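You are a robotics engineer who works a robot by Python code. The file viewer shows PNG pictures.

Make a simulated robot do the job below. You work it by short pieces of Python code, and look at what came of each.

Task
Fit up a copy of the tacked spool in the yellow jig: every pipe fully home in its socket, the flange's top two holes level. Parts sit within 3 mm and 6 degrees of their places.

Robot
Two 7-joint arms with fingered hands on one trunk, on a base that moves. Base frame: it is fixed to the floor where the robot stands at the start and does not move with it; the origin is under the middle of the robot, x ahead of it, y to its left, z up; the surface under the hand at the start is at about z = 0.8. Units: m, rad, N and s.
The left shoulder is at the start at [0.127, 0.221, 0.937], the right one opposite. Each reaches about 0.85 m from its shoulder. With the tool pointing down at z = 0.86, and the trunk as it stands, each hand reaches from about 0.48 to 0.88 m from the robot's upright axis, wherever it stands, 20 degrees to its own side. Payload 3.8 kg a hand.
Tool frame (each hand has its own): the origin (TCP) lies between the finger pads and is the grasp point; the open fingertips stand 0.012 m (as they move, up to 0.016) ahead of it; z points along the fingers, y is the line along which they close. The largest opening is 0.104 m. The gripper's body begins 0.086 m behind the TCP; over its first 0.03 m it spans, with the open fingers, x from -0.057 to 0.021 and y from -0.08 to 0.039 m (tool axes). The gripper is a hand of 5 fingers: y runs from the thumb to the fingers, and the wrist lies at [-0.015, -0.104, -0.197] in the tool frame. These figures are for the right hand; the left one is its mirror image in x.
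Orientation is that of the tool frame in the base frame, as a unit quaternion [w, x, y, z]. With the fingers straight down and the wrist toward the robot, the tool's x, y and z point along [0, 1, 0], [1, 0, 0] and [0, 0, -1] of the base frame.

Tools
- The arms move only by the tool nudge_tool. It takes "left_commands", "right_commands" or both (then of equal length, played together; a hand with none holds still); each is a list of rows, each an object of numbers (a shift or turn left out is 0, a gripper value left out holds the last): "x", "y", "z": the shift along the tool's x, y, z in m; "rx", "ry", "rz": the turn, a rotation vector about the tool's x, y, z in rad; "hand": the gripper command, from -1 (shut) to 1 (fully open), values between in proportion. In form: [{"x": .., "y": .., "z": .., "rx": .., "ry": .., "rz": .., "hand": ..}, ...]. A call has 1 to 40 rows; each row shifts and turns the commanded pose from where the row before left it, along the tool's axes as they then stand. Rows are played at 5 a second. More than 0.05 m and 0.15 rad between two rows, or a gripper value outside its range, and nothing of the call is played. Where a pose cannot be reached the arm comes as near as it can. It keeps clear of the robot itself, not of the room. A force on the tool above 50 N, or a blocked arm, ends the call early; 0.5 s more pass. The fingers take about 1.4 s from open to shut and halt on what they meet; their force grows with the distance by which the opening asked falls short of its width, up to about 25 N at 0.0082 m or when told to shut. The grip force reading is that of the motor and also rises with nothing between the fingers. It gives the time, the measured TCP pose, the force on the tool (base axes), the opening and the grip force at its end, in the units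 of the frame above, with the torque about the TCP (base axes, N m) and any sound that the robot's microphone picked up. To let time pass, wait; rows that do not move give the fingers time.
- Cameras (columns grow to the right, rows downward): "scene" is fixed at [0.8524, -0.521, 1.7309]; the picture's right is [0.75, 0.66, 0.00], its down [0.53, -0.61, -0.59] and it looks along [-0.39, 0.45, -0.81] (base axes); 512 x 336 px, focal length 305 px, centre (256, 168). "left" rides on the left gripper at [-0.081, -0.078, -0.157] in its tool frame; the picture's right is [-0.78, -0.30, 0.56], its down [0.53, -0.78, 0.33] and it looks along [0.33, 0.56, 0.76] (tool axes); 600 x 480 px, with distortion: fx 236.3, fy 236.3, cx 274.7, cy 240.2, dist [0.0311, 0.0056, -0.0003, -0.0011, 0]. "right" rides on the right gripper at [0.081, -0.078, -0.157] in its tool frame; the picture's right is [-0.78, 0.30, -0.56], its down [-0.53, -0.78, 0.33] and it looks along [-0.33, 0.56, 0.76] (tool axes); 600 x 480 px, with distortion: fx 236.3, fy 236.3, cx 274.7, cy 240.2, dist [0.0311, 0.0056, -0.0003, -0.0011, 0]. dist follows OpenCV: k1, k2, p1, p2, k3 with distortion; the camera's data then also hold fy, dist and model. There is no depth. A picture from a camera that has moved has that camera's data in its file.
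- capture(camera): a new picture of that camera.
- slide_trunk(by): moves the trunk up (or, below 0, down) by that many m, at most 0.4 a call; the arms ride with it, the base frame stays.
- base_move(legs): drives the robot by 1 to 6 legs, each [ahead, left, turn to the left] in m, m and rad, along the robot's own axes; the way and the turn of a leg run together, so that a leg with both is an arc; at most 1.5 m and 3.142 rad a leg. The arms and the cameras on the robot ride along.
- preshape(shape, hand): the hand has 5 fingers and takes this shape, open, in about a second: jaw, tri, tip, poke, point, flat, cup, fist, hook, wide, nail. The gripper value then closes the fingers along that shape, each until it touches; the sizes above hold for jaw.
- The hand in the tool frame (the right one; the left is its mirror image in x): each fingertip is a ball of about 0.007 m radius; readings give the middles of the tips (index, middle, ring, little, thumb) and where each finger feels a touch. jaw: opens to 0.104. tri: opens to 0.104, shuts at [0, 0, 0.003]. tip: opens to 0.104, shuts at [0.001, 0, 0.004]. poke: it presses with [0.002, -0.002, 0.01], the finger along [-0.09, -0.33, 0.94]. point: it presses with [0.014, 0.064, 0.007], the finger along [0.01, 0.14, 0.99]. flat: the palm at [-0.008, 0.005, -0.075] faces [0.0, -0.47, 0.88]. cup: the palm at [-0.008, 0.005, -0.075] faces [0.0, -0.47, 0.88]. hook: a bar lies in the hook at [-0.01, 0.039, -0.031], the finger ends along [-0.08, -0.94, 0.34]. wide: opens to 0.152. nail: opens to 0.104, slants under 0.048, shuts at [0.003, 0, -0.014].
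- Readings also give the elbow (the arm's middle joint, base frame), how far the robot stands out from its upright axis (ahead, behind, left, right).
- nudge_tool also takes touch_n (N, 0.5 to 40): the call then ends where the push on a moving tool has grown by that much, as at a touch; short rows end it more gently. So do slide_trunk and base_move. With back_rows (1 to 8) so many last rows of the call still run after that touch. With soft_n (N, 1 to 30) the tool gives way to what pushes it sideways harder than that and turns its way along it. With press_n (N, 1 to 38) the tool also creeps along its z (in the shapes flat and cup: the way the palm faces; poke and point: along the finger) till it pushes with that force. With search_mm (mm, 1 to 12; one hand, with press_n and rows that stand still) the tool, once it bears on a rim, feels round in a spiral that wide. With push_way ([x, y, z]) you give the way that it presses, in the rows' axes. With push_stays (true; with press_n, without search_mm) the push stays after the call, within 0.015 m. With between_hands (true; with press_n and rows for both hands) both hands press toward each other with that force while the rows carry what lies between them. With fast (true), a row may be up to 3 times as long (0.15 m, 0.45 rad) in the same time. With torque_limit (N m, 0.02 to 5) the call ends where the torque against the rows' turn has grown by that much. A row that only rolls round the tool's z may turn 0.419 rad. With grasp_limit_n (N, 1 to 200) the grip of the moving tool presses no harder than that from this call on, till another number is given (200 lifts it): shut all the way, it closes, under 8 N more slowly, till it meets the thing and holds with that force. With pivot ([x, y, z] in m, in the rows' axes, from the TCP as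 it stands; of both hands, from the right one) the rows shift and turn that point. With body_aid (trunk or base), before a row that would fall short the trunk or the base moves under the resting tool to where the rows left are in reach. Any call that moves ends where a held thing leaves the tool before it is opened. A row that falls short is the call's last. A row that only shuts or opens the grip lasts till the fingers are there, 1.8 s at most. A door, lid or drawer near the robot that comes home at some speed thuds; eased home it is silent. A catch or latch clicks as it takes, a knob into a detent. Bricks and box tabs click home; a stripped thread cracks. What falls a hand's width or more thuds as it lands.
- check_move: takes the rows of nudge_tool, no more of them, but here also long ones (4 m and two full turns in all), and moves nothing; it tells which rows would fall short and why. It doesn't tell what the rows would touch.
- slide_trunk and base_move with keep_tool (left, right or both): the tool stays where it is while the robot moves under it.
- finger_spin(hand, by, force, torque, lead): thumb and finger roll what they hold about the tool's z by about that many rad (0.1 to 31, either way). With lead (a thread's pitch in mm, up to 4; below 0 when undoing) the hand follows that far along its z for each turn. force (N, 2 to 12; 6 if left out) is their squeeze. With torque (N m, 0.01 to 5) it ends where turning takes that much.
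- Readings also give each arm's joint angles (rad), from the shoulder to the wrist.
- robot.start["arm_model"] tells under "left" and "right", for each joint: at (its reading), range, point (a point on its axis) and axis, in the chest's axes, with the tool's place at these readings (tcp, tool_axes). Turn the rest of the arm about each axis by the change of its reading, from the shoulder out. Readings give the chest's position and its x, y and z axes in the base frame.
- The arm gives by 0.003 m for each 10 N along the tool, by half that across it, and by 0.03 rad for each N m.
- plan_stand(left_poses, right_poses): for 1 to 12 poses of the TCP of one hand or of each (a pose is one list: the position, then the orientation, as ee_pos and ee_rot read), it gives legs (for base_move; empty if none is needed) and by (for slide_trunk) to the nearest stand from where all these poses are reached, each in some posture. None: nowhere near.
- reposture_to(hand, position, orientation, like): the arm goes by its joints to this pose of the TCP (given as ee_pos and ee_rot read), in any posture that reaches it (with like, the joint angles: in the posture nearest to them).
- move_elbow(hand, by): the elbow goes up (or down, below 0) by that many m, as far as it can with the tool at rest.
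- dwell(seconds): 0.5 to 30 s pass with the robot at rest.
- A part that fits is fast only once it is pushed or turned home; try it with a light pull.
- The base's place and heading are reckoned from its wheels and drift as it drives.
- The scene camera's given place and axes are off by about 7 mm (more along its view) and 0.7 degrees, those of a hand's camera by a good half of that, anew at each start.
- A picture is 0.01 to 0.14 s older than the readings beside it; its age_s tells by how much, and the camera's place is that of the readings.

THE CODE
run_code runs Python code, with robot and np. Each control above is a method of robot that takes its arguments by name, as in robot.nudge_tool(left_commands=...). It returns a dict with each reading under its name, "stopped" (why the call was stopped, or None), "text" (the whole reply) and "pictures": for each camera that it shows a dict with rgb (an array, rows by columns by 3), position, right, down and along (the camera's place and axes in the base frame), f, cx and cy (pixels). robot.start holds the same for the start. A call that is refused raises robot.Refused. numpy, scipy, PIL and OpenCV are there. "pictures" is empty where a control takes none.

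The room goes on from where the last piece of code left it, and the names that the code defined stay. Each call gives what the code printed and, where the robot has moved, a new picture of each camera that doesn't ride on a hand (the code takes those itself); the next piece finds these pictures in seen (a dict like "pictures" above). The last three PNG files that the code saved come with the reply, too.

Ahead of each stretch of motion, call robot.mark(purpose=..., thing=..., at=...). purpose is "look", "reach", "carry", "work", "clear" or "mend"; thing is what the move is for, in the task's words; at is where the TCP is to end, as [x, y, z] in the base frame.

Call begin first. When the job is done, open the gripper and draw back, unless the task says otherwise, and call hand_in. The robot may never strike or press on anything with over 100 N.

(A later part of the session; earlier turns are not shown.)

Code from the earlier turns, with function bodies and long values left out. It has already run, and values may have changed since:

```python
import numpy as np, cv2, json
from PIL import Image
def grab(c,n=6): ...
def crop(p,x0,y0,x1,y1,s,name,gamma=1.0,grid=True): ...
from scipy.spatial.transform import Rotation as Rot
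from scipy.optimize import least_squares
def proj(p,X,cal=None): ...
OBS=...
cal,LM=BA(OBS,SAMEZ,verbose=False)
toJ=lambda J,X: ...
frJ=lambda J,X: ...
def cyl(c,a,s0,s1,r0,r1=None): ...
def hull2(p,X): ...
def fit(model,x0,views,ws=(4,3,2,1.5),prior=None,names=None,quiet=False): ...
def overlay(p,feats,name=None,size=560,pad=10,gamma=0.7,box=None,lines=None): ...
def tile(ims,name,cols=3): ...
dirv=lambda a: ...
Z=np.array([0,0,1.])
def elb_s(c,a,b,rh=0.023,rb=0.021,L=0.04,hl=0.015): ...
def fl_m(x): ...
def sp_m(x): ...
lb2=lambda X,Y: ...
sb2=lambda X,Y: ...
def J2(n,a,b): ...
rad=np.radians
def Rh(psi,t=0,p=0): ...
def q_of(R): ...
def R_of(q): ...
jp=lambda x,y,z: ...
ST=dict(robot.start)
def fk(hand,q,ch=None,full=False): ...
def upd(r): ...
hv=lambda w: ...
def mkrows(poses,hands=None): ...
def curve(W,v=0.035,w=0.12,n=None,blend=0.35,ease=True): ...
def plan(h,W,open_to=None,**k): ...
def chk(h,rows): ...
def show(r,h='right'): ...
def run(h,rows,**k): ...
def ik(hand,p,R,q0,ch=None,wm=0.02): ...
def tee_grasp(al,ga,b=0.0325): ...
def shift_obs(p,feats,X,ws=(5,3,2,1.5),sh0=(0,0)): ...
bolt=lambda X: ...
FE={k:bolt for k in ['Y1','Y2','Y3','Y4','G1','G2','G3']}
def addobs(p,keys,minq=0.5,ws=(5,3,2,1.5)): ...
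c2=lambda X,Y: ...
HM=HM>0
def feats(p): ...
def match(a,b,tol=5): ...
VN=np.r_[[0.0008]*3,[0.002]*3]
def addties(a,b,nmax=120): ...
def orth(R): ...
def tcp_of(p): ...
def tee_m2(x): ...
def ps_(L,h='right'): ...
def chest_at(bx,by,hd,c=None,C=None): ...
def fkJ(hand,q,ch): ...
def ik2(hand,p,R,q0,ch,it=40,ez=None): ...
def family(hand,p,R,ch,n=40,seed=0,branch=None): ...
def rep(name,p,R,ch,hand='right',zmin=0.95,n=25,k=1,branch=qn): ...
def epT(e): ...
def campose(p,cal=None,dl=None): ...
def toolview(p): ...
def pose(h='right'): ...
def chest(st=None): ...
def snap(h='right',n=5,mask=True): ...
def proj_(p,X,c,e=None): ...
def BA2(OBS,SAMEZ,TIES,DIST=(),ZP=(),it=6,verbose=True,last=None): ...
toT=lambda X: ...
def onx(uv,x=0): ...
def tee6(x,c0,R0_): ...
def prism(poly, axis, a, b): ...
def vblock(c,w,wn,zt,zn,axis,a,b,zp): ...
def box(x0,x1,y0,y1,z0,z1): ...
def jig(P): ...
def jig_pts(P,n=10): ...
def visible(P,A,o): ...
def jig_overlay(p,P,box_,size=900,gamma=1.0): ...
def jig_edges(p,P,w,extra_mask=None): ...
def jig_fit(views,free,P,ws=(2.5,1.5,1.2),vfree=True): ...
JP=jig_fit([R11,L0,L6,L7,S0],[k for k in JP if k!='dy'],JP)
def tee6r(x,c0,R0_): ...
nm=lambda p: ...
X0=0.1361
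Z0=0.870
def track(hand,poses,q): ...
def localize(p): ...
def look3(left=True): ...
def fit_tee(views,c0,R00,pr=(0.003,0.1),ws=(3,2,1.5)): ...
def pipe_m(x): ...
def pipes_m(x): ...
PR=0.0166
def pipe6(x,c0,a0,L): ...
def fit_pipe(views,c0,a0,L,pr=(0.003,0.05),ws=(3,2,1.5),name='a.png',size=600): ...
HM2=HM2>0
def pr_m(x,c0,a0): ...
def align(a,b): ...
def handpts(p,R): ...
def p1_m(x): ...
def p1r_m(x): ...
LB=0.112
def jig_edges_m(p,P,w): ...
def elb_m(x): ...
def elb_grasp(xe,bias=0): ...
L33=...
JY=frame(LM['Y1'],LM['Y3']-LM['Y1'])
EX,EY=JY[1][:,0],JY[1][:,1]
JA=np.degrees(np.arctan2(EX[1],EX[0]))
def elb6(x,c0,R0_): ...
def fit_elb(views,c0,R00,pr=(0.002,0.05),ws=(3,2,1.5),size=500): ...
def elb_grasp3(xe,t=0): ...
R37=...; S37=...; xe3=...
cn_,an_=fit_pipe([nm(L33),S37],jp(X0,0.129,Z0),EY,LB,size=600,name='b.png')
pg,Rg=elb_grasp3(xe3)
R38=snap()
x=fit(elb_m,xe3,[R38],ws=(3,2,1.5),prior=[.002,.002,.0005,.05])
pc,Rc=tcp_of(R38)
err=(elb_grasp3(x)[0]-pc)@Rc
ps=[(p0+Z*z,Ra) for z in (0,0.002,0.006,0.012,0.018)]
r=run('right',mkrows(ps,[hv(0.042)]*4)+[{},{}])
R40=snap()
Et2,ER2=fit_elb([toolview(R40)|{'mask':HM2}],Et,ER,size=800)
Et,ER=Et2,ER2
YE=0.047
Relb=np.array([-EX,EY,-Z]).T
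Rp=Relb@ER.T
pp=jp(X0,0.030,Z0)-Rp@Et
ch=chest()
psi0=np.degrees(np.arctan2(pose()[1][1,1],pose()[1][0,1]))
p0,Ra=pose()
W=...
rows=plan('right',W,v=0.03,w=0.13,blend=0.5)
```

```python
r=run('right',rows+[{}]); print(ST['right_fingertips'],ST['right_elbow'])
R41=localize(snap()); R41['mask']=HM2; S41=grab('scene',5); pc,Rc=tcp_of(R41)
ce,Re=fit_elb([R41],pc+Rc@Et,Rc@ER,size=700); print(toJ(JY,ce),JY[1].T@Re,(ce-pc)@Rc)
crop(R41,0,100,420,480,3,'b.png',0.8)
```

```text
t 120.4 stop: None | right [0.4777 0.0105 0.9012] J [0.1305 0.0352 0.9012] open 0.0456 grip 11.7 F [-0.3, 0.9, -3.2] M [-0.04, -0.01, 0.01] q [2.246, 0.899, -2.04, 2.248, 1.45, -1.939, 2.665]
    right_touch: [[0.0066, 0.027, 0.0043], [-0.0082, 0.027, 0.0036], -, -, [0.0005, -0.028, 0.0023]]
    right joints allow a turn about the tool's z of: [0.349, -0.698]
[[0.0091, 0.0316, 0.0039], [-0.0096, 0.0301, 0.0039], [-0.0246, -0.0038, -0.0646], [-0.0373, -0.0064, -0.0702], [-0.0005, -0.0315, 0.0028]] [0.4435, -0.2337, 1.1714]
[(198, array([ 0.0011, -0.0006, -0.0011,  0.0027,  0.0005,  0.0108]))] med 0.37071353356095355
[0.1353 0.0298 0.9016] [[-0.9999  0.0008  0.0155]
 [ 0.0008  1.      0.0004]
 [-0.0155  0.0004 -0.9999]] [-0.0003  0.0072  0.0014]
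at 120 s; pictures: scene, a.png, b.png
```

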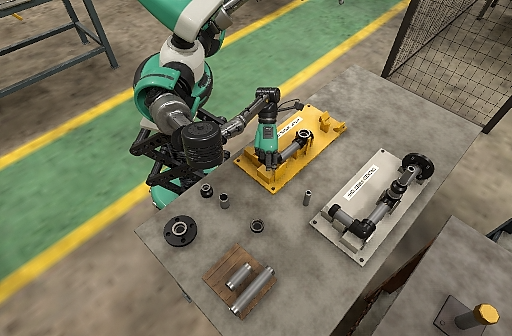

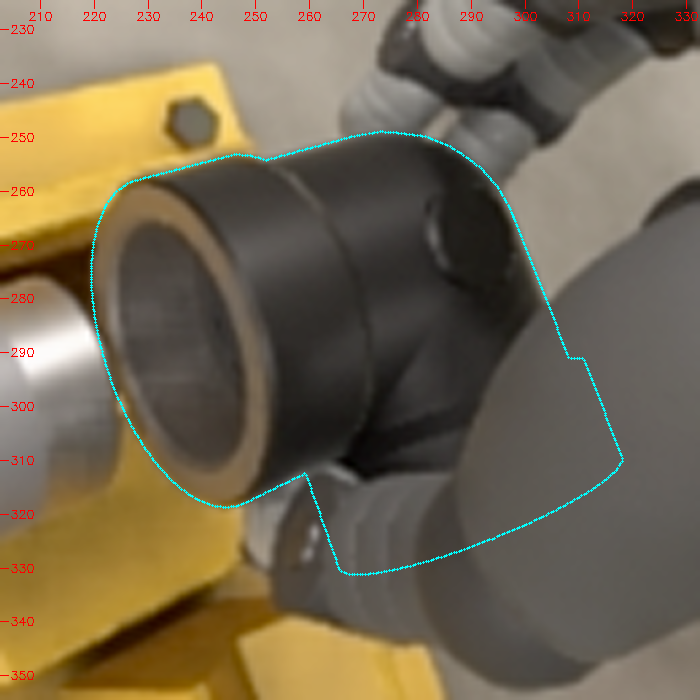

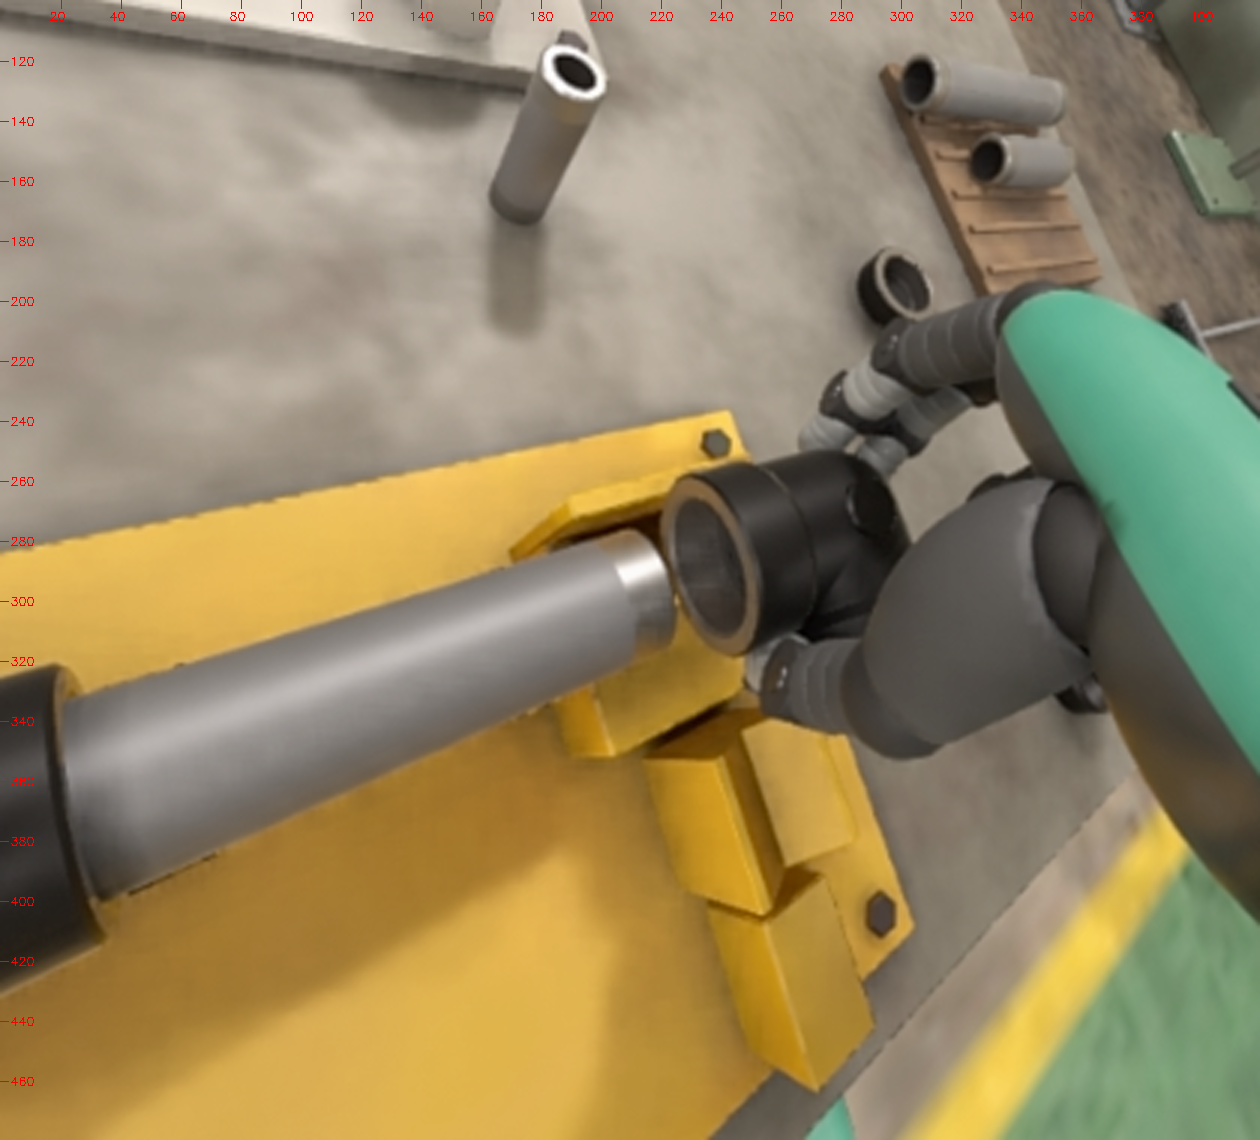

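```python
def loc_lm(p,keys,ws=(4,3,2,1.5),minq=0.55,store=True):
    p['dl']=np.zeros(6); O=[]
    for k in keys:
        r=shift_obs(p,FE[k](LM[k]),LM[k],ws)
        if r is not None and r[2]>minq: O.append((k,r[0]))
    f=lambda d:np.concatenate([(proj({**p,'dl':d},LM[k])-uv)/0.5 for k,uv in O]+[d/VN])
    s=least_squares(f,np.zeros(6),x_scale=1e-3,loss='soft_l1'); p['dl']=s.x
    print('loc',s.x,[(k,np.round(s.fun[2*i:2*i+2]*0.5,1).tolist()) for i,(k,_) in enumerate(O)])
    if store:
        for k,uv in O: OBS[k]=[o for o in OBS.get(k,[]) if o[0] is not p]+[(p,uv)]
    return p
R41m=R41['mask']; del R41['mask']
loc_lm(R41,['Y1','Y2','thin','cap']); R41['mask']=R41m
Image.fromarray(jig_overlay(R41,JP,(150,230,330,480),900)).save('b.png')
pc,Rc=tcp_of(R41)
ce,Re=fit_elb([R41],pc+Rc@Et,Rc@ER,size=700); print(toJ(JY,ce),JY[1].T@Re,(ce-pc)@Rc)
def pb_m(x): return [([cyl(jp(x[0],x[1],x[2]),EY+EX*x[3],0,0.09,PR)],0)]
Mk=np.zeros((480,600),bool); Mk[:,:120]=True
x=fit(pb_m,[X0,0.0735,Z0,0],[R41|{'mask':Mk}],ws=(3,2,1.5),prior=[.002,.003,.0003,.01])
overlay(R41,pb_m(x),'c.png',size=900,box=(140,240,260,360))
```

```text
loc [-0.0002 -0.0004  0.      0.0008 -0.0003  0.0001] [('Y1', [-0.0, -0.2]), ('Y2', [0.0, 0.0]), ('thin', [-0.1, -0.1]), ('cap', [0.1, 0.2])]
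Traceback (most recent call last):
  File "code80", line 15, in <module>
    Image.fromarray(jig_overlay(R41,JP,(150,230,330,480),900)).save('b.png')
                    ~~~~~~~~~~~^^^^^^^^^^^^^^^^^^^^^^^^^^^^^^
  File "code40", line 42, in jig_overlay
    for u in q: cv2.circle(b,(int((u[0]-x0+.5)*s),int((u[1]-y0+.5)*s)),1,(0,60,255),-1)
                ~~~~~~~~~~^^^^^^^^^^^^^^^^^^^^^^^^^^^^^^^^^^^^^^^^^^^^^^^^^^^^^^^^^^^^^
cv2.error: OpenCV(4.12.0) :-1: error: (-5:Bad argument) in function 'circle'
> Overload resolution failed:
>  - Can't parse 'center'. Sequence item with index 0 has a wrong type
>  - Can't parse 'center'. Sequence item with index 0 has a wrong type
at 120 s; pictures: none, as the robot has not moved
```

```python
def jig_overlay(p,P,box_,size=900,gamma=1.0):
    A,T=jig_pts(P,14); o=toJ(JY,campose(p)[0]); v=visible(P,A,o); q=proj(p,frJ(JY,A[v]))
    x0,y0,x1,y1=box_; s=size/(x1-x0); b=crop(p,*box_,s,None,gamma)
    for u in q:
        if x0<u[0]<x1 and y0<u[1]<y1: cv2.circle(b,(int((u[0]-x0+.5)*s),int((u[1]-y0+.5)*s)),1,(0,60,255),-1)
    return b
Image.fromarray(jig_overlay(R41,JP,(150,230,330,480),900)).save('b.png')
pc,Rc=tcp_of(R41)
ce,Re=fit_elb([R41],pc+Rc@Et,Rc@ER,size=700); print(toJ(JY,ce),JY[1].T@Re,(ce-pc)@Rc)
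def pb_m(x): return [([cyl(jp(x[0],x[1],x[2]),EY+EX*x[3],0,0.09,PR)],0)]
Mk=np.zeros((480,600),bool); Mk[:,:120]=True
x=fit(pb_m,[X0,0.0735,Z0,0],[R41|{'mask':Mk}],ws=(3,2,1.5),prior=[.002,.003,.0003,.01])
overlay(R41,pb_m(x),'c.png',size=900,box=(140,240,260,360))
```

```text
[0.1353 0.0301 0.9   ] [[-1.     -0.0054  0.0073]
 [-0.0054  1.      0.0023]
 [-0.0073  0.0023 -1.    ]] [-0.0003  0.0072  0.0014]
[ 0.136   0.0721  0.8688 -0.0064] med res 0.17 233
at 120 s; pictures: b.png, a.png, c.png
```

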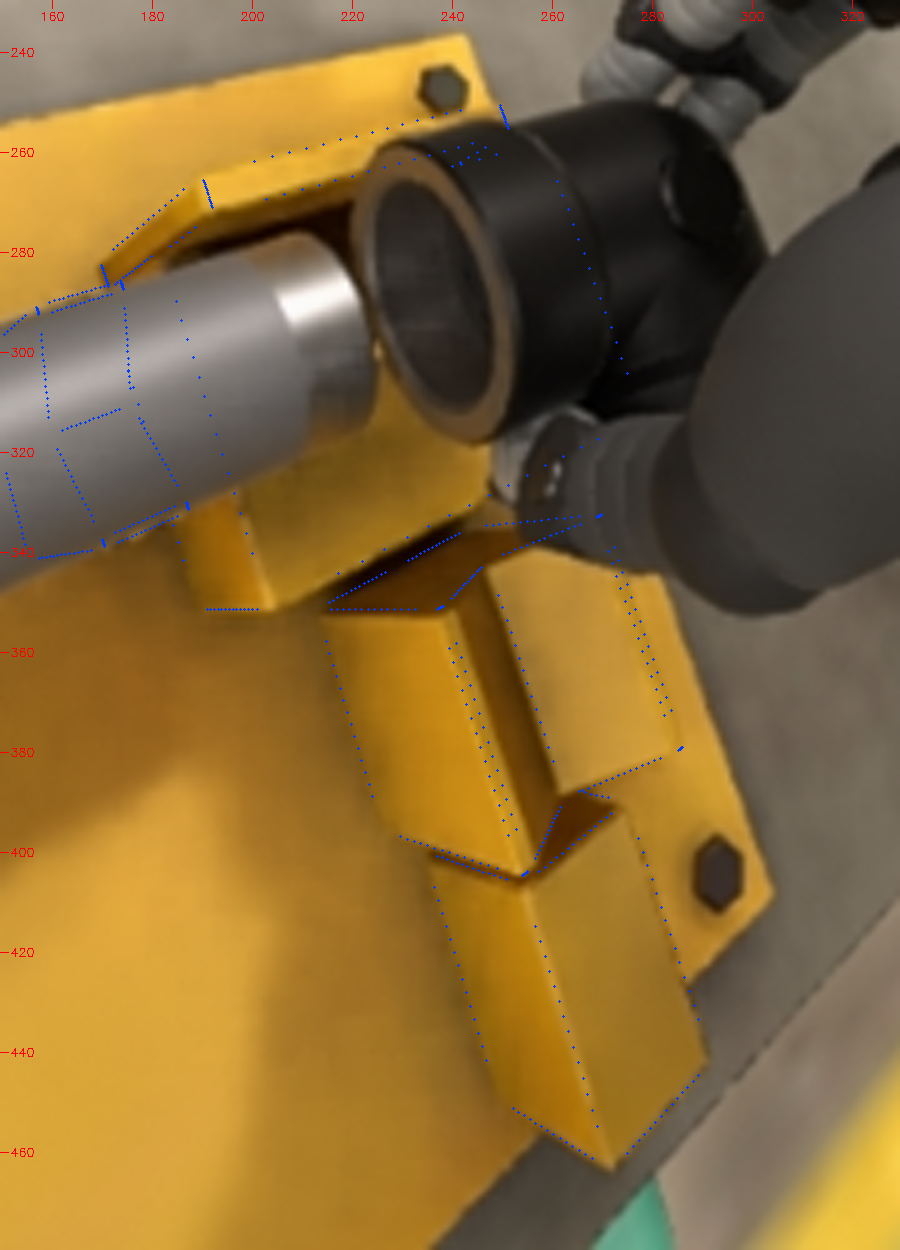

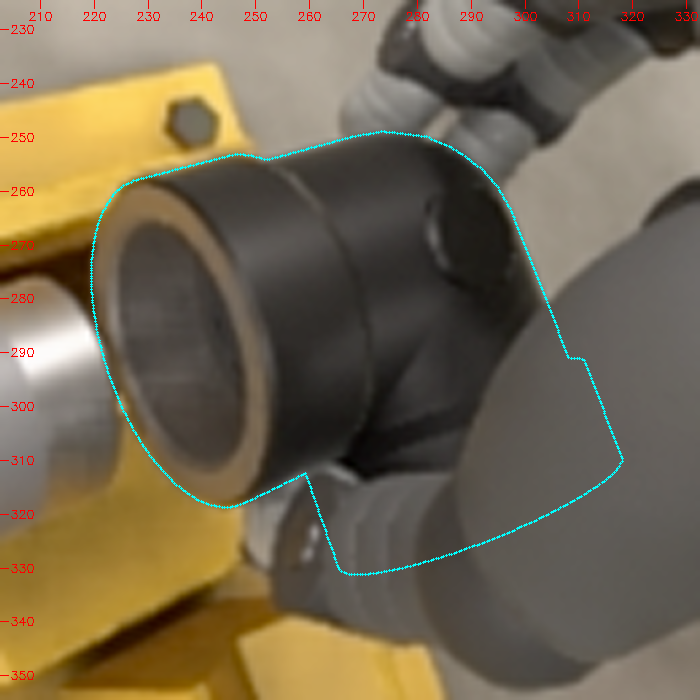

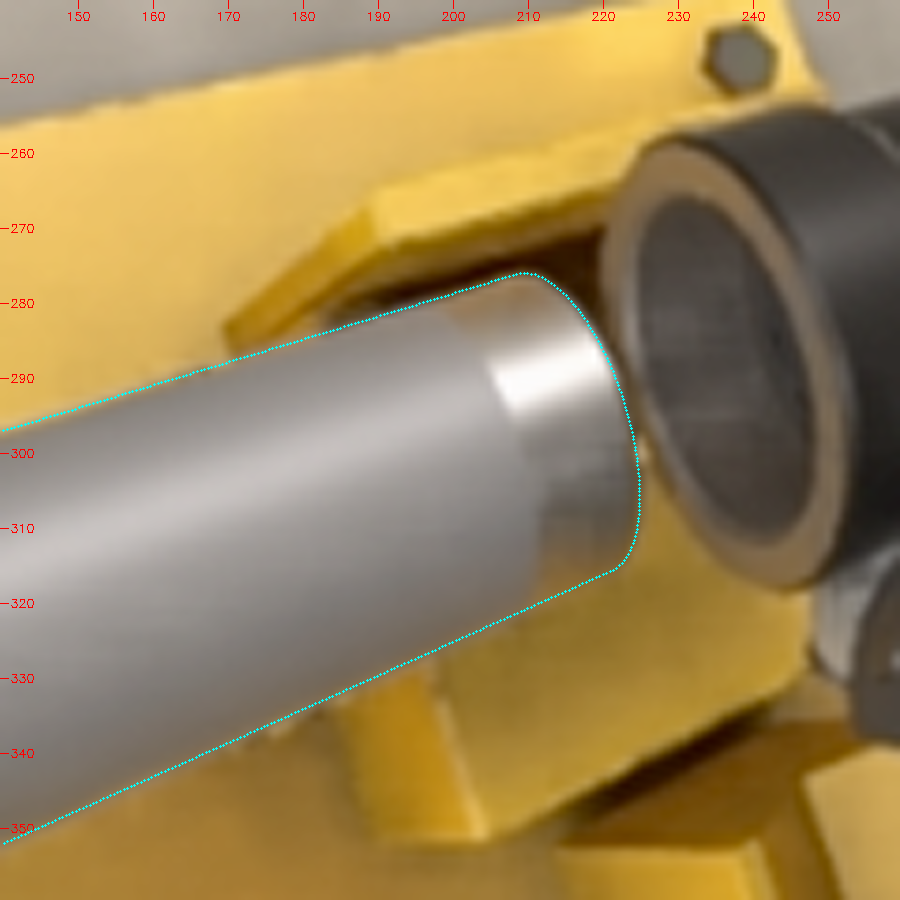

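```python
Et=(ce-pc)@Rc; ER=Rc.T@Re
Rp=Relb@ER.T; pp=jp(0.1351,0.0302,Z0)-Rp@Et
ps=curve([(pc,Rc),(pp+Z*0.008,Rp)],n=3)+[(pp+Z*z,Rp) for z in (0.005,0.003,0.0015,0,-0.001,-0.002,-0.003)]
r=run('right',mkrows(ps),touch_n=3); r=upd(robot.dwell(seconds=0.5)); show(r)
R42=snap(mask=False); loc_lm(R42,['Y1','Y2','thin','cap']); R42['mask']=HM2; pc,Rc=tcp_of(R42)
ce,Re=fit_elb([R42],pc+Rc@Et,Rc@ER,size=700); print(toJ(JY,ce),JY[1].T@Re,(ce-pc)@Rc)
crop(R42,140,200,340,380,5,'b.png',0.8)
```

```text
t 122.8 stop: stopped in row 8 (right hand): the force on the tool changed by as much as was asked; the commanded pose now lies on the row's line, as far along as the tool got | right [0.4782 0.0095 0.8735] J [0.1309 0.0342 0.8735] open 0.0461 grip 12.7 F [1.6, -0.2, -1.8] M [0.02, 0.04, -0.02] q [2.201, 0.876, -2.084, 2.234, 1.414, -1.894, 2.702]
    right_touch: [[0.0072, 0.0272, 0.0042], [-0.0067, 0.0272, 0.0037], -, -, [0.0016, -0.0275, 0.0032]]
    right joints allow a turn about the tool's z of: [0.349, -0.698]
    stopped in row 8 (right hand): the force on the tool changed by as much as was asked; the commanded pose now lies on the row's line, as far along as the tool got
t 123.3 stop: None | right [0.4782 0.0094 0.8732] J [0.1309 0.0341 0.8732] open 0.0467 grip 14.1 F [-0.4, -0.5, -2.3] M [0.05, 0.0, 0.0] q [2.201, 0.876, -2.084, 2.234, 1.414, -1.894, 2.702]
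    left_mean force: [0.0, 0.06, 0.16]
    right_mean force: [0.08, -0.26, -2.27]
    right_touch: [[0.0065, 0.0266, 0.0034], [-0.0072, 0.0257, 0.0036], -, -, [0.0017, -0.0286, 0.0035]]
loc [ 0.0002 -0.0004 -0.0005  0.0007  0.0002  0.0002] [('Y1', [-0.0, -0.0]), ('Y2', [0.3, 0.1]), ('thin', [-0.1, -0.3]), ('cap', [0.0, 0.2])]
[0.1329 0.0342 0.8788] [[-0.9965  0.0831 -0.0029]
 [ 0.0831  0.9965 -0.0022]
 [ 0.0027 -0.0024 -1.    ]] [ 0.0008  0.0035 -0.006 ]
at 123 s; pictures: scene, a.png, b.png
```

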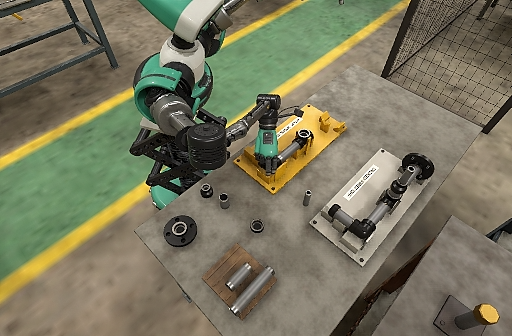

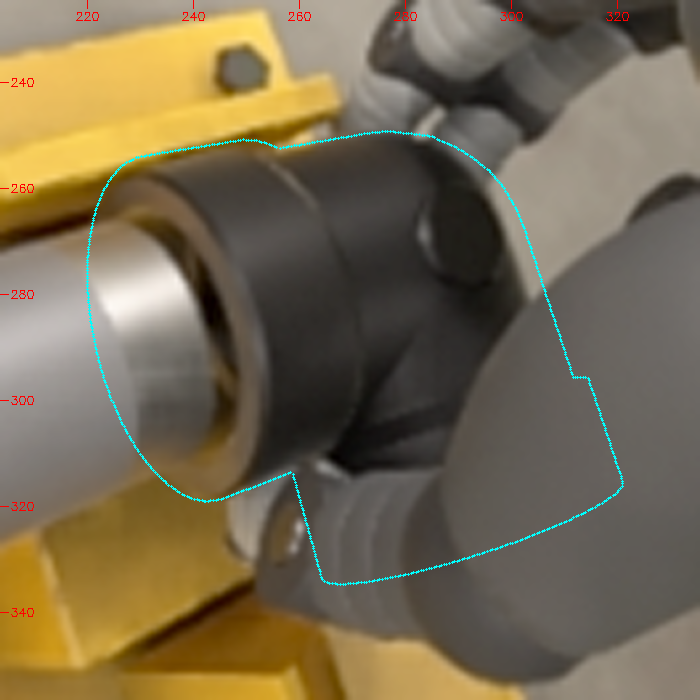

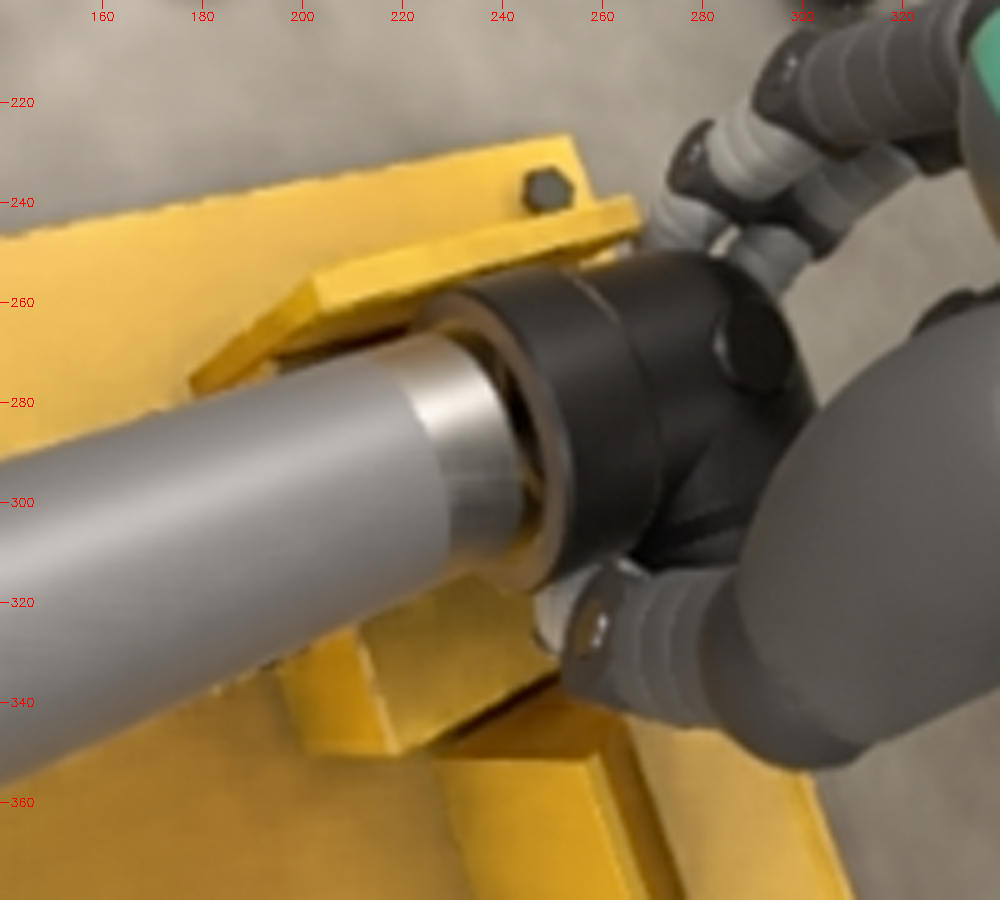

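```python
pc,Rc=tcp_of(R42); ce=pc+Rc@Et; cJ=toJ(JY,ce); print(cJ)
def elb_dist(P_):  # jig frame, relative to the corner, in the mid plane
    x,y=P_[0],P_[1]; ds=[np.hypot(x,y)-0.0205]
    for u,v in ((-x,y),(y,x)):
        for u0,u1,r_ in ((0,0.0385,0.0205),(0.0236,0.0385,0.0225)):
            du=max(u0-u,u-u1,0); dv=max(abs(v)-r_,0); ds.append(np.hypot(du,dv))
    return min(ds)
tipsT=np.array([[0.009,0.0362,0.004],[-0.009,0.0362,0.004],[0,-0.0365,0.003]])
psiJ0=np.degrees(np.arctan2(*((Rc[:,1]@JY[1])[[1,0]]))); print(psiJ0)
keys=[((0.0275,-0.0145),psiJ0),((0.020,-0.0245),psiJ0-7),((0.010,-0.030),psiJ0-14),((-0.001,-0.0315),psiJ0-21),((-0.012,-0.031),-72)]
W=[]
for I_,ps_J in keys:
    R=Rh(JA+ps_J); p=jp(cJ[0]+I_[0],cJ[1]+I_[1],Z0-0.0005)-R@tipsT[0]; W.append((p,R))
    T=toJ(JY,p+tipsT@R.T); print(np.round(T,4).tolist(),[round(elb_dist(t-cJ)-0.007,4) for t in T])
push=[(W[-1][0]+EY*d,W[-1][1]) for d in (0.003,0.006,0.008,0.010,0.013,0.016,0.018,0.020,0.022,0.024)]
ps0=[(pc,Rc),(pc-Z*0.0012,Rc),(pc-Z*0.0012,Rc),(pc-Z*0.001,Rc)]
rows=mkrows(ps0,[None,hv(0.052),hv(0.058)])+mkrows([ps0[-1]]+W)
c_=chk('right',rows+mkrows([W[-1]]+push))
```

```text
[0.1347 0.0305 0.8716]
-46.22524167526991
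[[0.1622, 0.016, 0.8695], [0.1492, 0.0036, 0.8695], [0.1054, 0.0623, 0.8705]] [np.float64(0.0036), np.float64(0.0031), np.float64(-0.0002)]
[[0.1547, 0.006, 0.8695], [0.1403, -0.0047, 0.8695], [0.1039, 0.0589, 0.8705]] [np.float64(0.0041), np.float64(0.0082), np.float64(-0.0012)]
[[0.1447, 0.0005, 0.8695], [0.1291, -0.0084, 0.8695], [0.1008, 0.0592, 0.8705]] [np.float64(0.0041), np.float64(0.0114), np.float64(-0.0009)]
[[0.1337, -0.001, 0.8695], [0.1171, -0.0079, 0.8695], [0.0972, 0.0626, 0.8705]] [np.float64(0.004), np.float64(0.0101), np.float64(0.0025)]
[[0.1227, -0.0005, 0.8695], [0.1056, -0.006, 0.8695], [0.0917, 0.0659, 0.8705]] [np.float64(0.0035), np.float64(0.0071), np.float64(0.0066)]
CHECK 18 every row is in reach
right fingertips at the last pose, as now bent (base frame): [[0.467, 0.003, 0.87], [0.451, -0.003, 0.87], [0.425, 0.027, 0.939], [0.413, 0.026, 0.944], [0.444, 0.061, 0.871]]
at 123 s; pictures: scene
```

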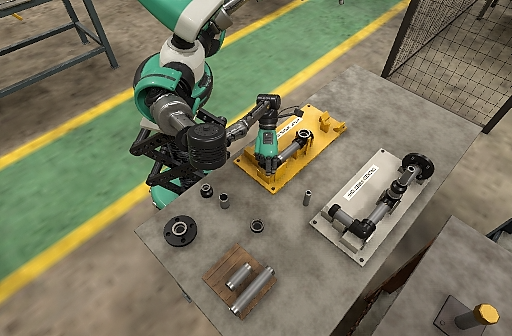

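```python
tipsT=np.array([[0.009,0.040,0.004],[-0.009,0.040,0.004],[0,-0.0405,0.003]])
keys=[((0.029,-0.016),psiJ0),((0.0205,-0.025),psiJ0-7),((0.010,-0.030),psiJ0-14),((-0.001,-0.0315),psiJ0-20),((-0.0125,-0.031),-70)]
W=[]
for I_,ps_J in keys:
    R=Rh(JA+ps_J); p=jp(cJ[0]+I_[0],cJ[1]+I_[1],Z0)-R@tipsT[0]; W.append((p,R))
    T=toJ(JY,p+tipsT@R.T); print(np.round(T,4).tolist(),[round(float(elb_dist(t-cJ))-0.007,4) for t in T])
ps0=[(pc,Rc),(pc-Z*0.0012+EX*0.0008,Rc),(pc-Z*0.0012+EX*0.0008,Rc),(pc-Z*0.001+EX*0.0008,Rc),(pc-Z*0.001+EX*0.0008,Rc)]
rows=mkrows(ps0,[None,hv(0.052),hv(0.06),hv(0.066)])+mkrows([ps0[-1]]+W)
c_=chk('right',rows+mkrows([W[-1],(W[-1][0]+EY*0.024,W[-1][1])]))
if 'every row' in c_['text']:
    robot.mark(purpose='work',thing='elbow onto the pipe',at=(W[-1][0]+EY*0.02).tolist())
    r=run('right',rows); print(ST['right_fingertips'])
    R43=snap(mask=False); loc_lm(R43,['Y1','Y2','thin','cap']); R43['mask']=HM2
    crop(R43,140,180,360,400,5,'b.png',0.8); S43=grab('scene',4)
```

```text
[[0.1637, 0.0145, 0.87], [0.1507, 0.0021, 0.87], [0.1015, 0.0664, 0.871]] [0.0056, 0.0051, 0.0037]
[[0.1552, 0.0055, 0.87], [0.1408, -0.0052, 0.87], [0.0998, 0.0646, 0.871]] [0.0048, 0.0088, 0.0046]
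[[0.1447, 0.0005, 0.87], [0.1291, -0.0084, 0.87], [0.0969, 0.066, 0.871]] [0.0041, 0.0114, 0.0059]
[[0.1337, -0.001, 0.87], [0.1172, -0.0082, 0.87], [0.093, 0.0691, 0.871]] [0.004, 0.0104, 0.0094]
[[0.1222, -0.0005, 0.87], [0.1053, -0.0066, 0.87], [0.0862, 0.0721, 0.871]] [0.0035, 0.0077, 0.0145]
CHECK 10 every row is in reach
right fingertips at the last pose, as now bent (base frame): [[0.465, 0.006, 0.87], [0.449, 0.0, 0.87], [0.423, 0.029, 0.939], [0.411, 0.028, 0.944], [0.44, 0.064, 0.871]]
t 126.6 stop: None | right [0.4479 0.0112 0.8756] J [0.1007 0.0338 0.8756] open 0.0655 grip 0.0 F [-0.3, -0.1, -0.3] M [-0.02, 0.02, 0.02] q [2.655, 0.468, -2.559, 2.173, 1.976, -1.468, 3.0]
    right joints allow a turn about the tool's z of: [0.0, -0.873]
[[0.0089, 0.0402, 0.0042], [-0.0091, 0.0408, 0.0039], [-0.0248, -0.0062, -0.055], [-0.0364, -0.0082, -0.062], [0.0011, -0.041, 0.0025]]
loc [ 0.      0.0001 -0.0005  0.0004  0.0002 -0.0003] [('Y2', [0.3, 0.0]), ('thin', [-0.2, 0.0]), ('cap', [0.1, -0.0])]
at 127 s; pictures: scene, b.png
```

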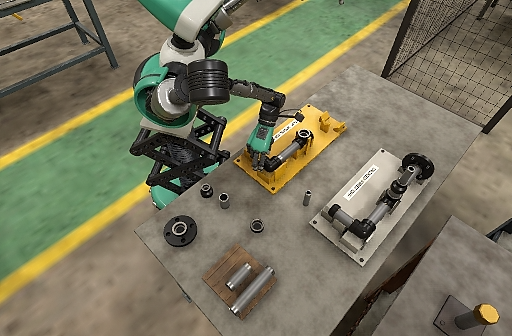

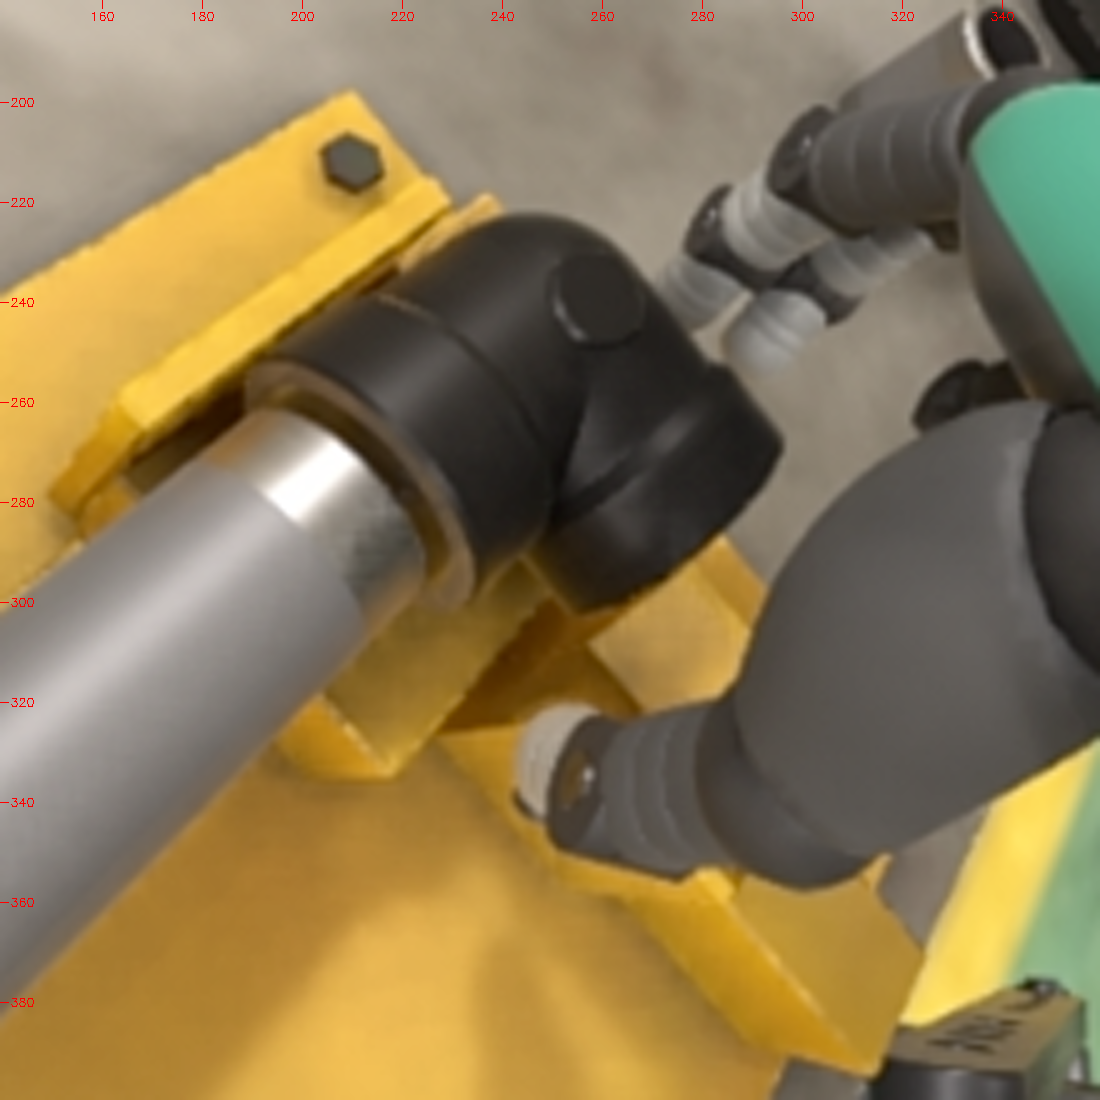

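```python
def polymask(p,solids,base=None,grow=2):
    M=np.zeros(p['rgb'].shape[:2],np.uint8)
    for s in solids: cv2.fillPoly(M,[np.round(hull2(p,s)[0]).astype(np.int32)],1)
    M=cv2.dilate(M,np.ones((2*grow+1,2*grow+1),np.uint8))>0
    return M if base is None else M|base
def elbJ_m(x): return [(elb_s(jp(x[0],x[1],x[2]),-dirv(rad(JA)+x[3]),dirv(rad(JA+90)+x[3]),0.0225,0.0205,0.0385,0.0149),1)]
Mk=np.zeros((480,600),bool); Mk[:,:120]=True
xpb=fit(pb_m,[X0,0.0725,Z0,0],[R43|{'mask':Mk},R41|{'mask':Mk}],ws=(3,2,1.5),prior=[.002,.003,.0003,.01])
Mh=HM2.copy(); Mh[245:300,:298]=False
v=R43|{'mask':polymask(R43,pb_m(xpb)[0][0],Mh)}
x=fit(elbJ_m,[0.1355,0.0305,xpb[2],0],[v],ws=(3,2,1.5),prior=[.002,.003,.0002,.05])
print('mouth x',x[0]-0.0385*np.sin(x[3]),'pipe x',xpb[0])
overlay(R43,elbJ_m(x)+pb_m(xpb),'a.png',size=900,box=(160,200,310,350))
pc,Rc=tcp_of(R43); print(toJ(JY,pc+np.array(ST['right_fingertips'])@Rc.T))
```

```text
[ 0.1361  0.0722  0.8684 -0.0043] med res 0.2 512
[ 0.1349  0.0312  0.8706 -0.0211] med res 0.15 175
mouth x 0.13569923341036302 pipe x 0.13606128351731733
[[ 0.1226 -0.0003  0.8701]
 [ 0.1059 -0.0071  0.8703]
 [ 0.075   0.0313  0.9295]
 [ 0.0634  0.0292  0.9364]
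 [ 0.0874  0.0732  0.8722]]
at 127 s; pictures: a.png
```

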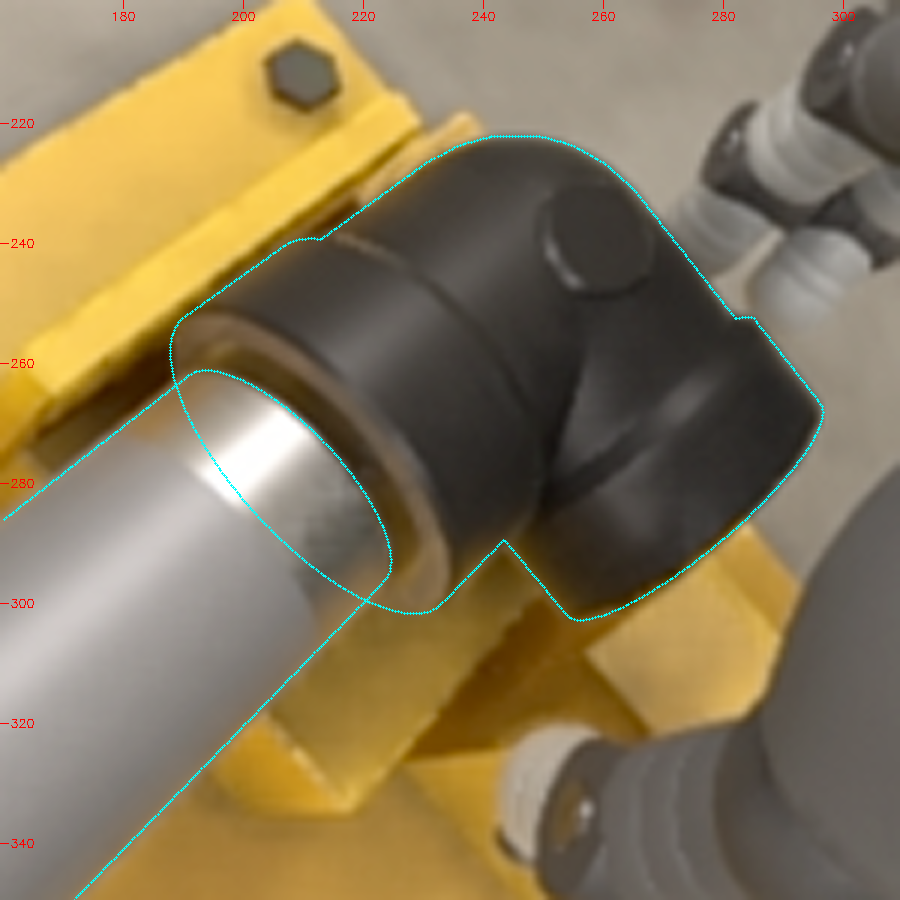

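```python
print(pose('right'))
```

```text
(array([0.4479, 0.0112, 0.8756]), array([[ 0.959 ,  0.2835,  0.0034],
       [ 0.2835, -0.959 ,  0.0045],
       [ 0.0045, -0.0034, -1.    ]]))
at 127 s; pictures: none, as the robot has not moved
```

```python
V0=snap('right',5,mask=False); L0=snap('left',5,mask=False); S0=grab('scene',4)
Image.fromarray(V0['rgb']).save('r.png'); Image.fromarray(L0['rgb']).save('l.png'); Image.fromarray(S0['rgb']).save('s.png')
print(EX,EY,toJ(JY,pose()[0]))
print({k:v for k,v in ST.items() if k.startswith('right')})
```

```text
[ 0.9978 -0.067   0.    ] [0.067  0.9978 0.    ] [0.1007 0.0338 0.8756]
{'right_ee_pos': [0.4476, 0.0087, 0.8756], 'right_ee_rot': [-0.002, 0.99, 0.139, 0.002], 'right_ft_force': [-0.3, -0.1, -0.3], 'right_moment': [-0.02, 0.02, 0.02], 'right_opening': 0.0655, 'right_gripper_force': 0.0, 'right_shape': 'tri', 'right_fingertips': [[0.0089, 0.0402, 0.0042], [-0.0091, 0.0408, 0.0039], [-0.0248, -0.0062, -0.055], [-0.0364, -0.0082, -0.062], [0.0011, -0.041, 0.0025]], 'right_joint angles': [2.655, 0.468, -2.559, 2.173, 1.976, -1.468, 3.0], 'right_elbow': [0.3978, -0.1503, 1.2827], "right joints allow a turn about the tool's z of": [0.0, -0.873], 'right_mean force': [0.08, -0.26, -2.27], 'right_touch': [[0.0065, 0.0266, 0.0034], [-0.0072, 0.0257, 0.0036], None, None, [0.0017, -0.0286, 0.0035]]}
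at 127 s; pictures: r.png, l.png, s.png
```

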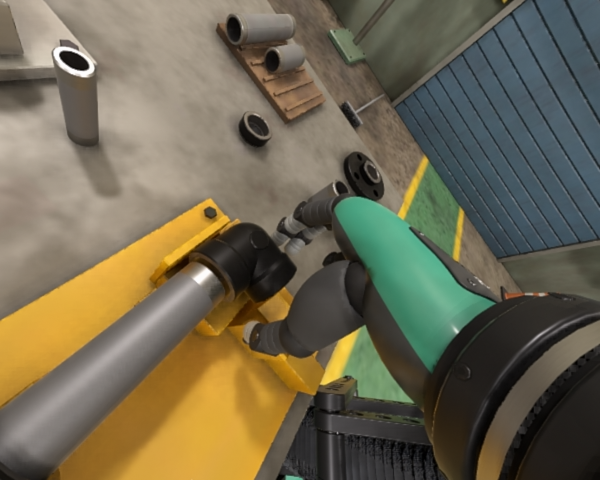

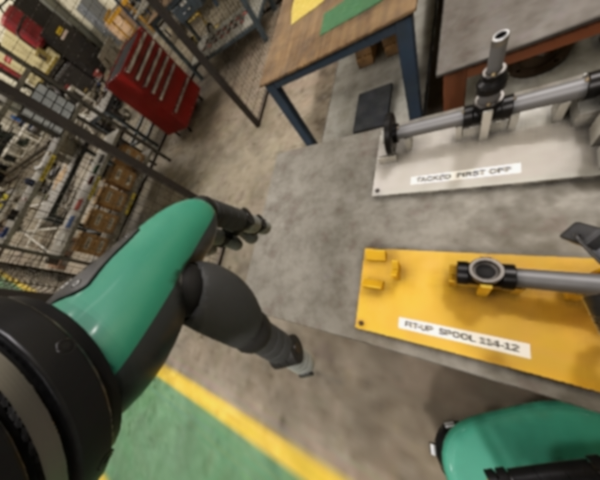

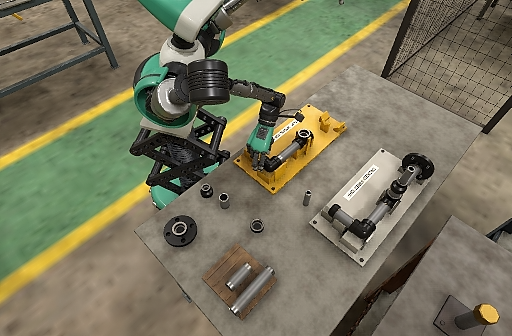

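```python
p,R=pose()
robot.mark(purpose='work',thing='elbow onto the pipe',at=list(map(float,p+EY*0.022)))
ps=[(p+EY*d,R) for d in [0,0.003,0.006,0.0085,0.011,0.0135,0.016,0.0185,0.021,0.023]]
rows=mkrows(ps)
r=run('right',rows,touch_n=6)
V1=snap('right',5,mask=False)
tile([crop(V0,160,170,340,350,3,None,0.7),crop(V1,160,170,340,350,3,None,0.7)],'a.png',2)
```

```text
t 128.9 stop: None | right [0.4493 0.0331 0.8741] J [0.1005 0.0558 0.8741] open 0.066 grip 0.0 F [0.0, -1.1, -1.2] M [0.03, 0.02, -0.08] q [2.599, 0.431, -2.503, 2.101, 1.997, -1.496, 3.002]
    right_touch: [[0.0114, 0.0348, 0.0042], -, -, -, -]
    right joints allow a turn about the tool's z of: [0.0, -1.047]
at 129 s; pictures: scene, a.png
```

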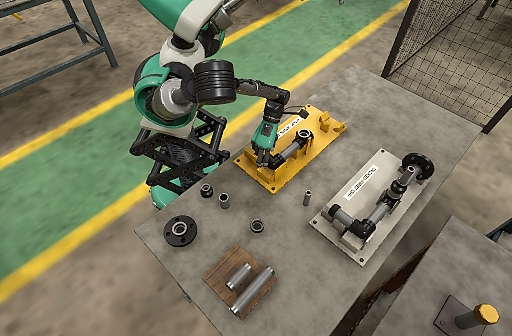

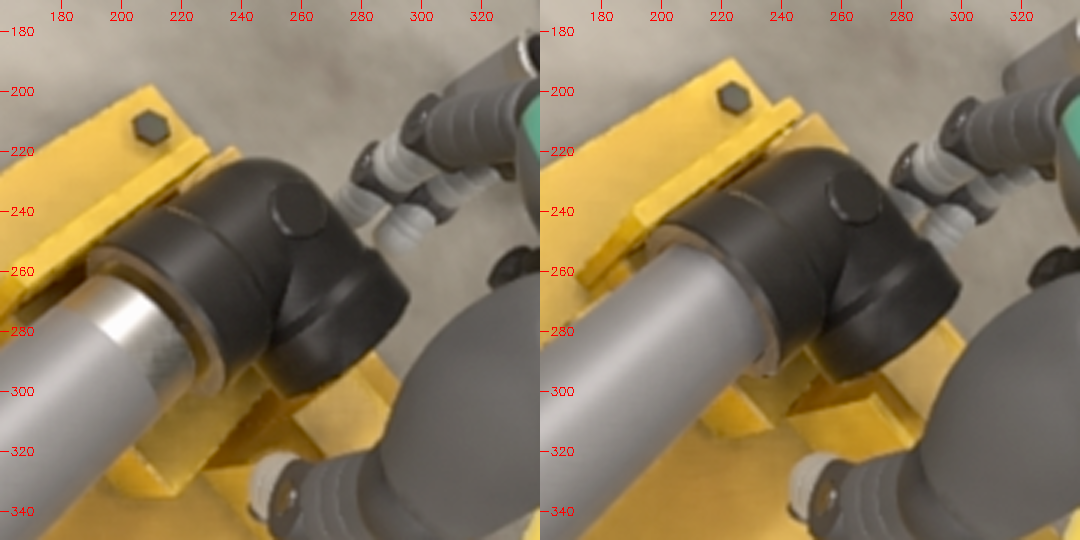

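```python
keys=['Y1','Y2','Y3','G1','G2','G3','thin','cap','nip','red','hub','h1','h2','h3','h4']
print({k:np.round(toJ(JY,LM[k]),3).tolist() for k in ['Y1','Y2','Y3']})
def vis(p,ks): 
    return [k for k in ks if (lambda uv:5<uv[0]<595 and 5<uv[1]<475)(proj(p,LM[k]))]
for V in (V0,V1):
    loc_lm(V,vis(V,keys),store=False)
    V['mask']=HM
x0=fit(elbJ_m,[0.135,0.031,0.8706,0],[V0],prior=[0.002,0.004,0.0003,0.03])
x1=fit(elbJ_m,[0.135,0.047,0.8706,0],[V1],prior=[0.002,0.004,0.0003,0.03])
tile([overlay(V0,elbJ_m(x0),size=520),overlay(V1,elbJ_m(x1),size=520)],'a.png')
```

```text
{'Y1': [0.0, 0.0, 0.814], 'Y2': [0.182, 0.0, 0.814], 'Y3': [-0.0, 0.433, 0.814]}
loc [ 0.0001  0.     -0.0005 -0.0004 -0.0007  0.0003] [('Y2', [0.4, -0.1]), ('thin', [-0.2, 0.0]), ('cap', [0.2, -0.2]), ('nip', [0.5, -0.1]), ('hub', [0.3, -0.1]), ('h1', [-0.2, 0.4]), ('h2', [-0.4, 0.2]), ('h4', [-0.3, 0.1])]
loc [ 0.0004  0.0005  0.0002 -0.0018 -0.003   0.0026] [('Y2', [0.2, -0.2]), ('G1', [-0.7, -1.0]), ('thin', [0.3, 0.4]), ('cap', [0.2, -0.1]), ('nip', [0.3, -0.1]), ('hub', [0.3, 0.1]), ('h1', [-0.3, 0.4]), ('h2', [-0.3, 0.4]), ('h4', [-0.3, 0.3])]
[ 0.1349  0.0314  0.8707 -0.0102] med res 0.16 146
[ 0.1362  0.0505  0.8743 -0.0095] med res 0.21 147
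at 129 s; pictures: a.png
```

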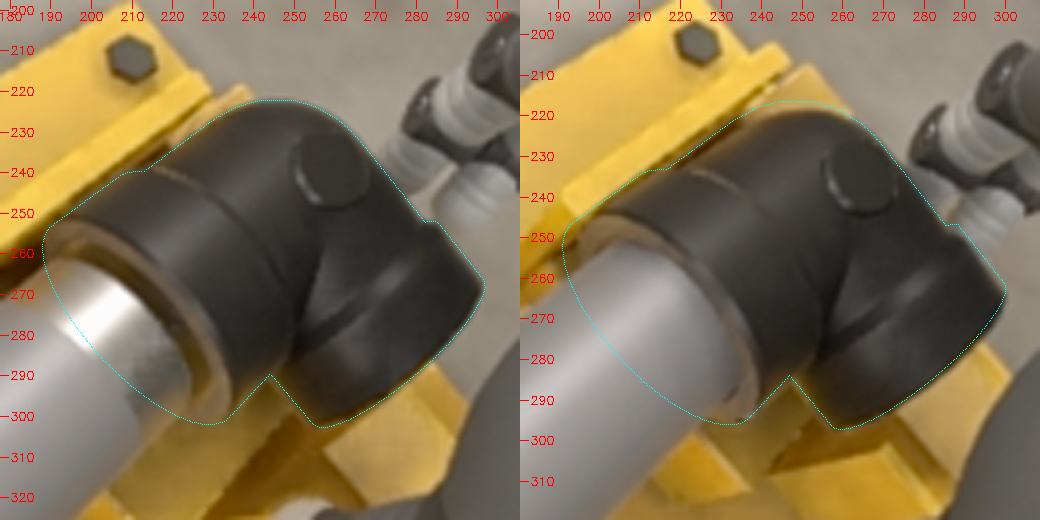

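```python
m3=lambda x:elbJ_m([x[0],x[1],0.8706,x[2]])
for y in (0.044,0.046,0.048):
    x1=fit(m3,[0.1355,y,0],[V1],ws=(3,2,1.5))
L1=snap('left',5)
tile([overlay(V1,m3(x1),size=520),crop(L0,430,220,600,330,3,None,0.7),crop(L1,430,220,600,330,3,None,0.7)],'a.png')
```

```text
[ 0.1364  0.0449 -0.0111] med res 0.21 67
[ 0.1363  0.0481 -0.0124] med res 0.26 112
[ 0.1363  0.0481 -0.0126] med res 0.26 112
at 129 s; pictures: a.png
```

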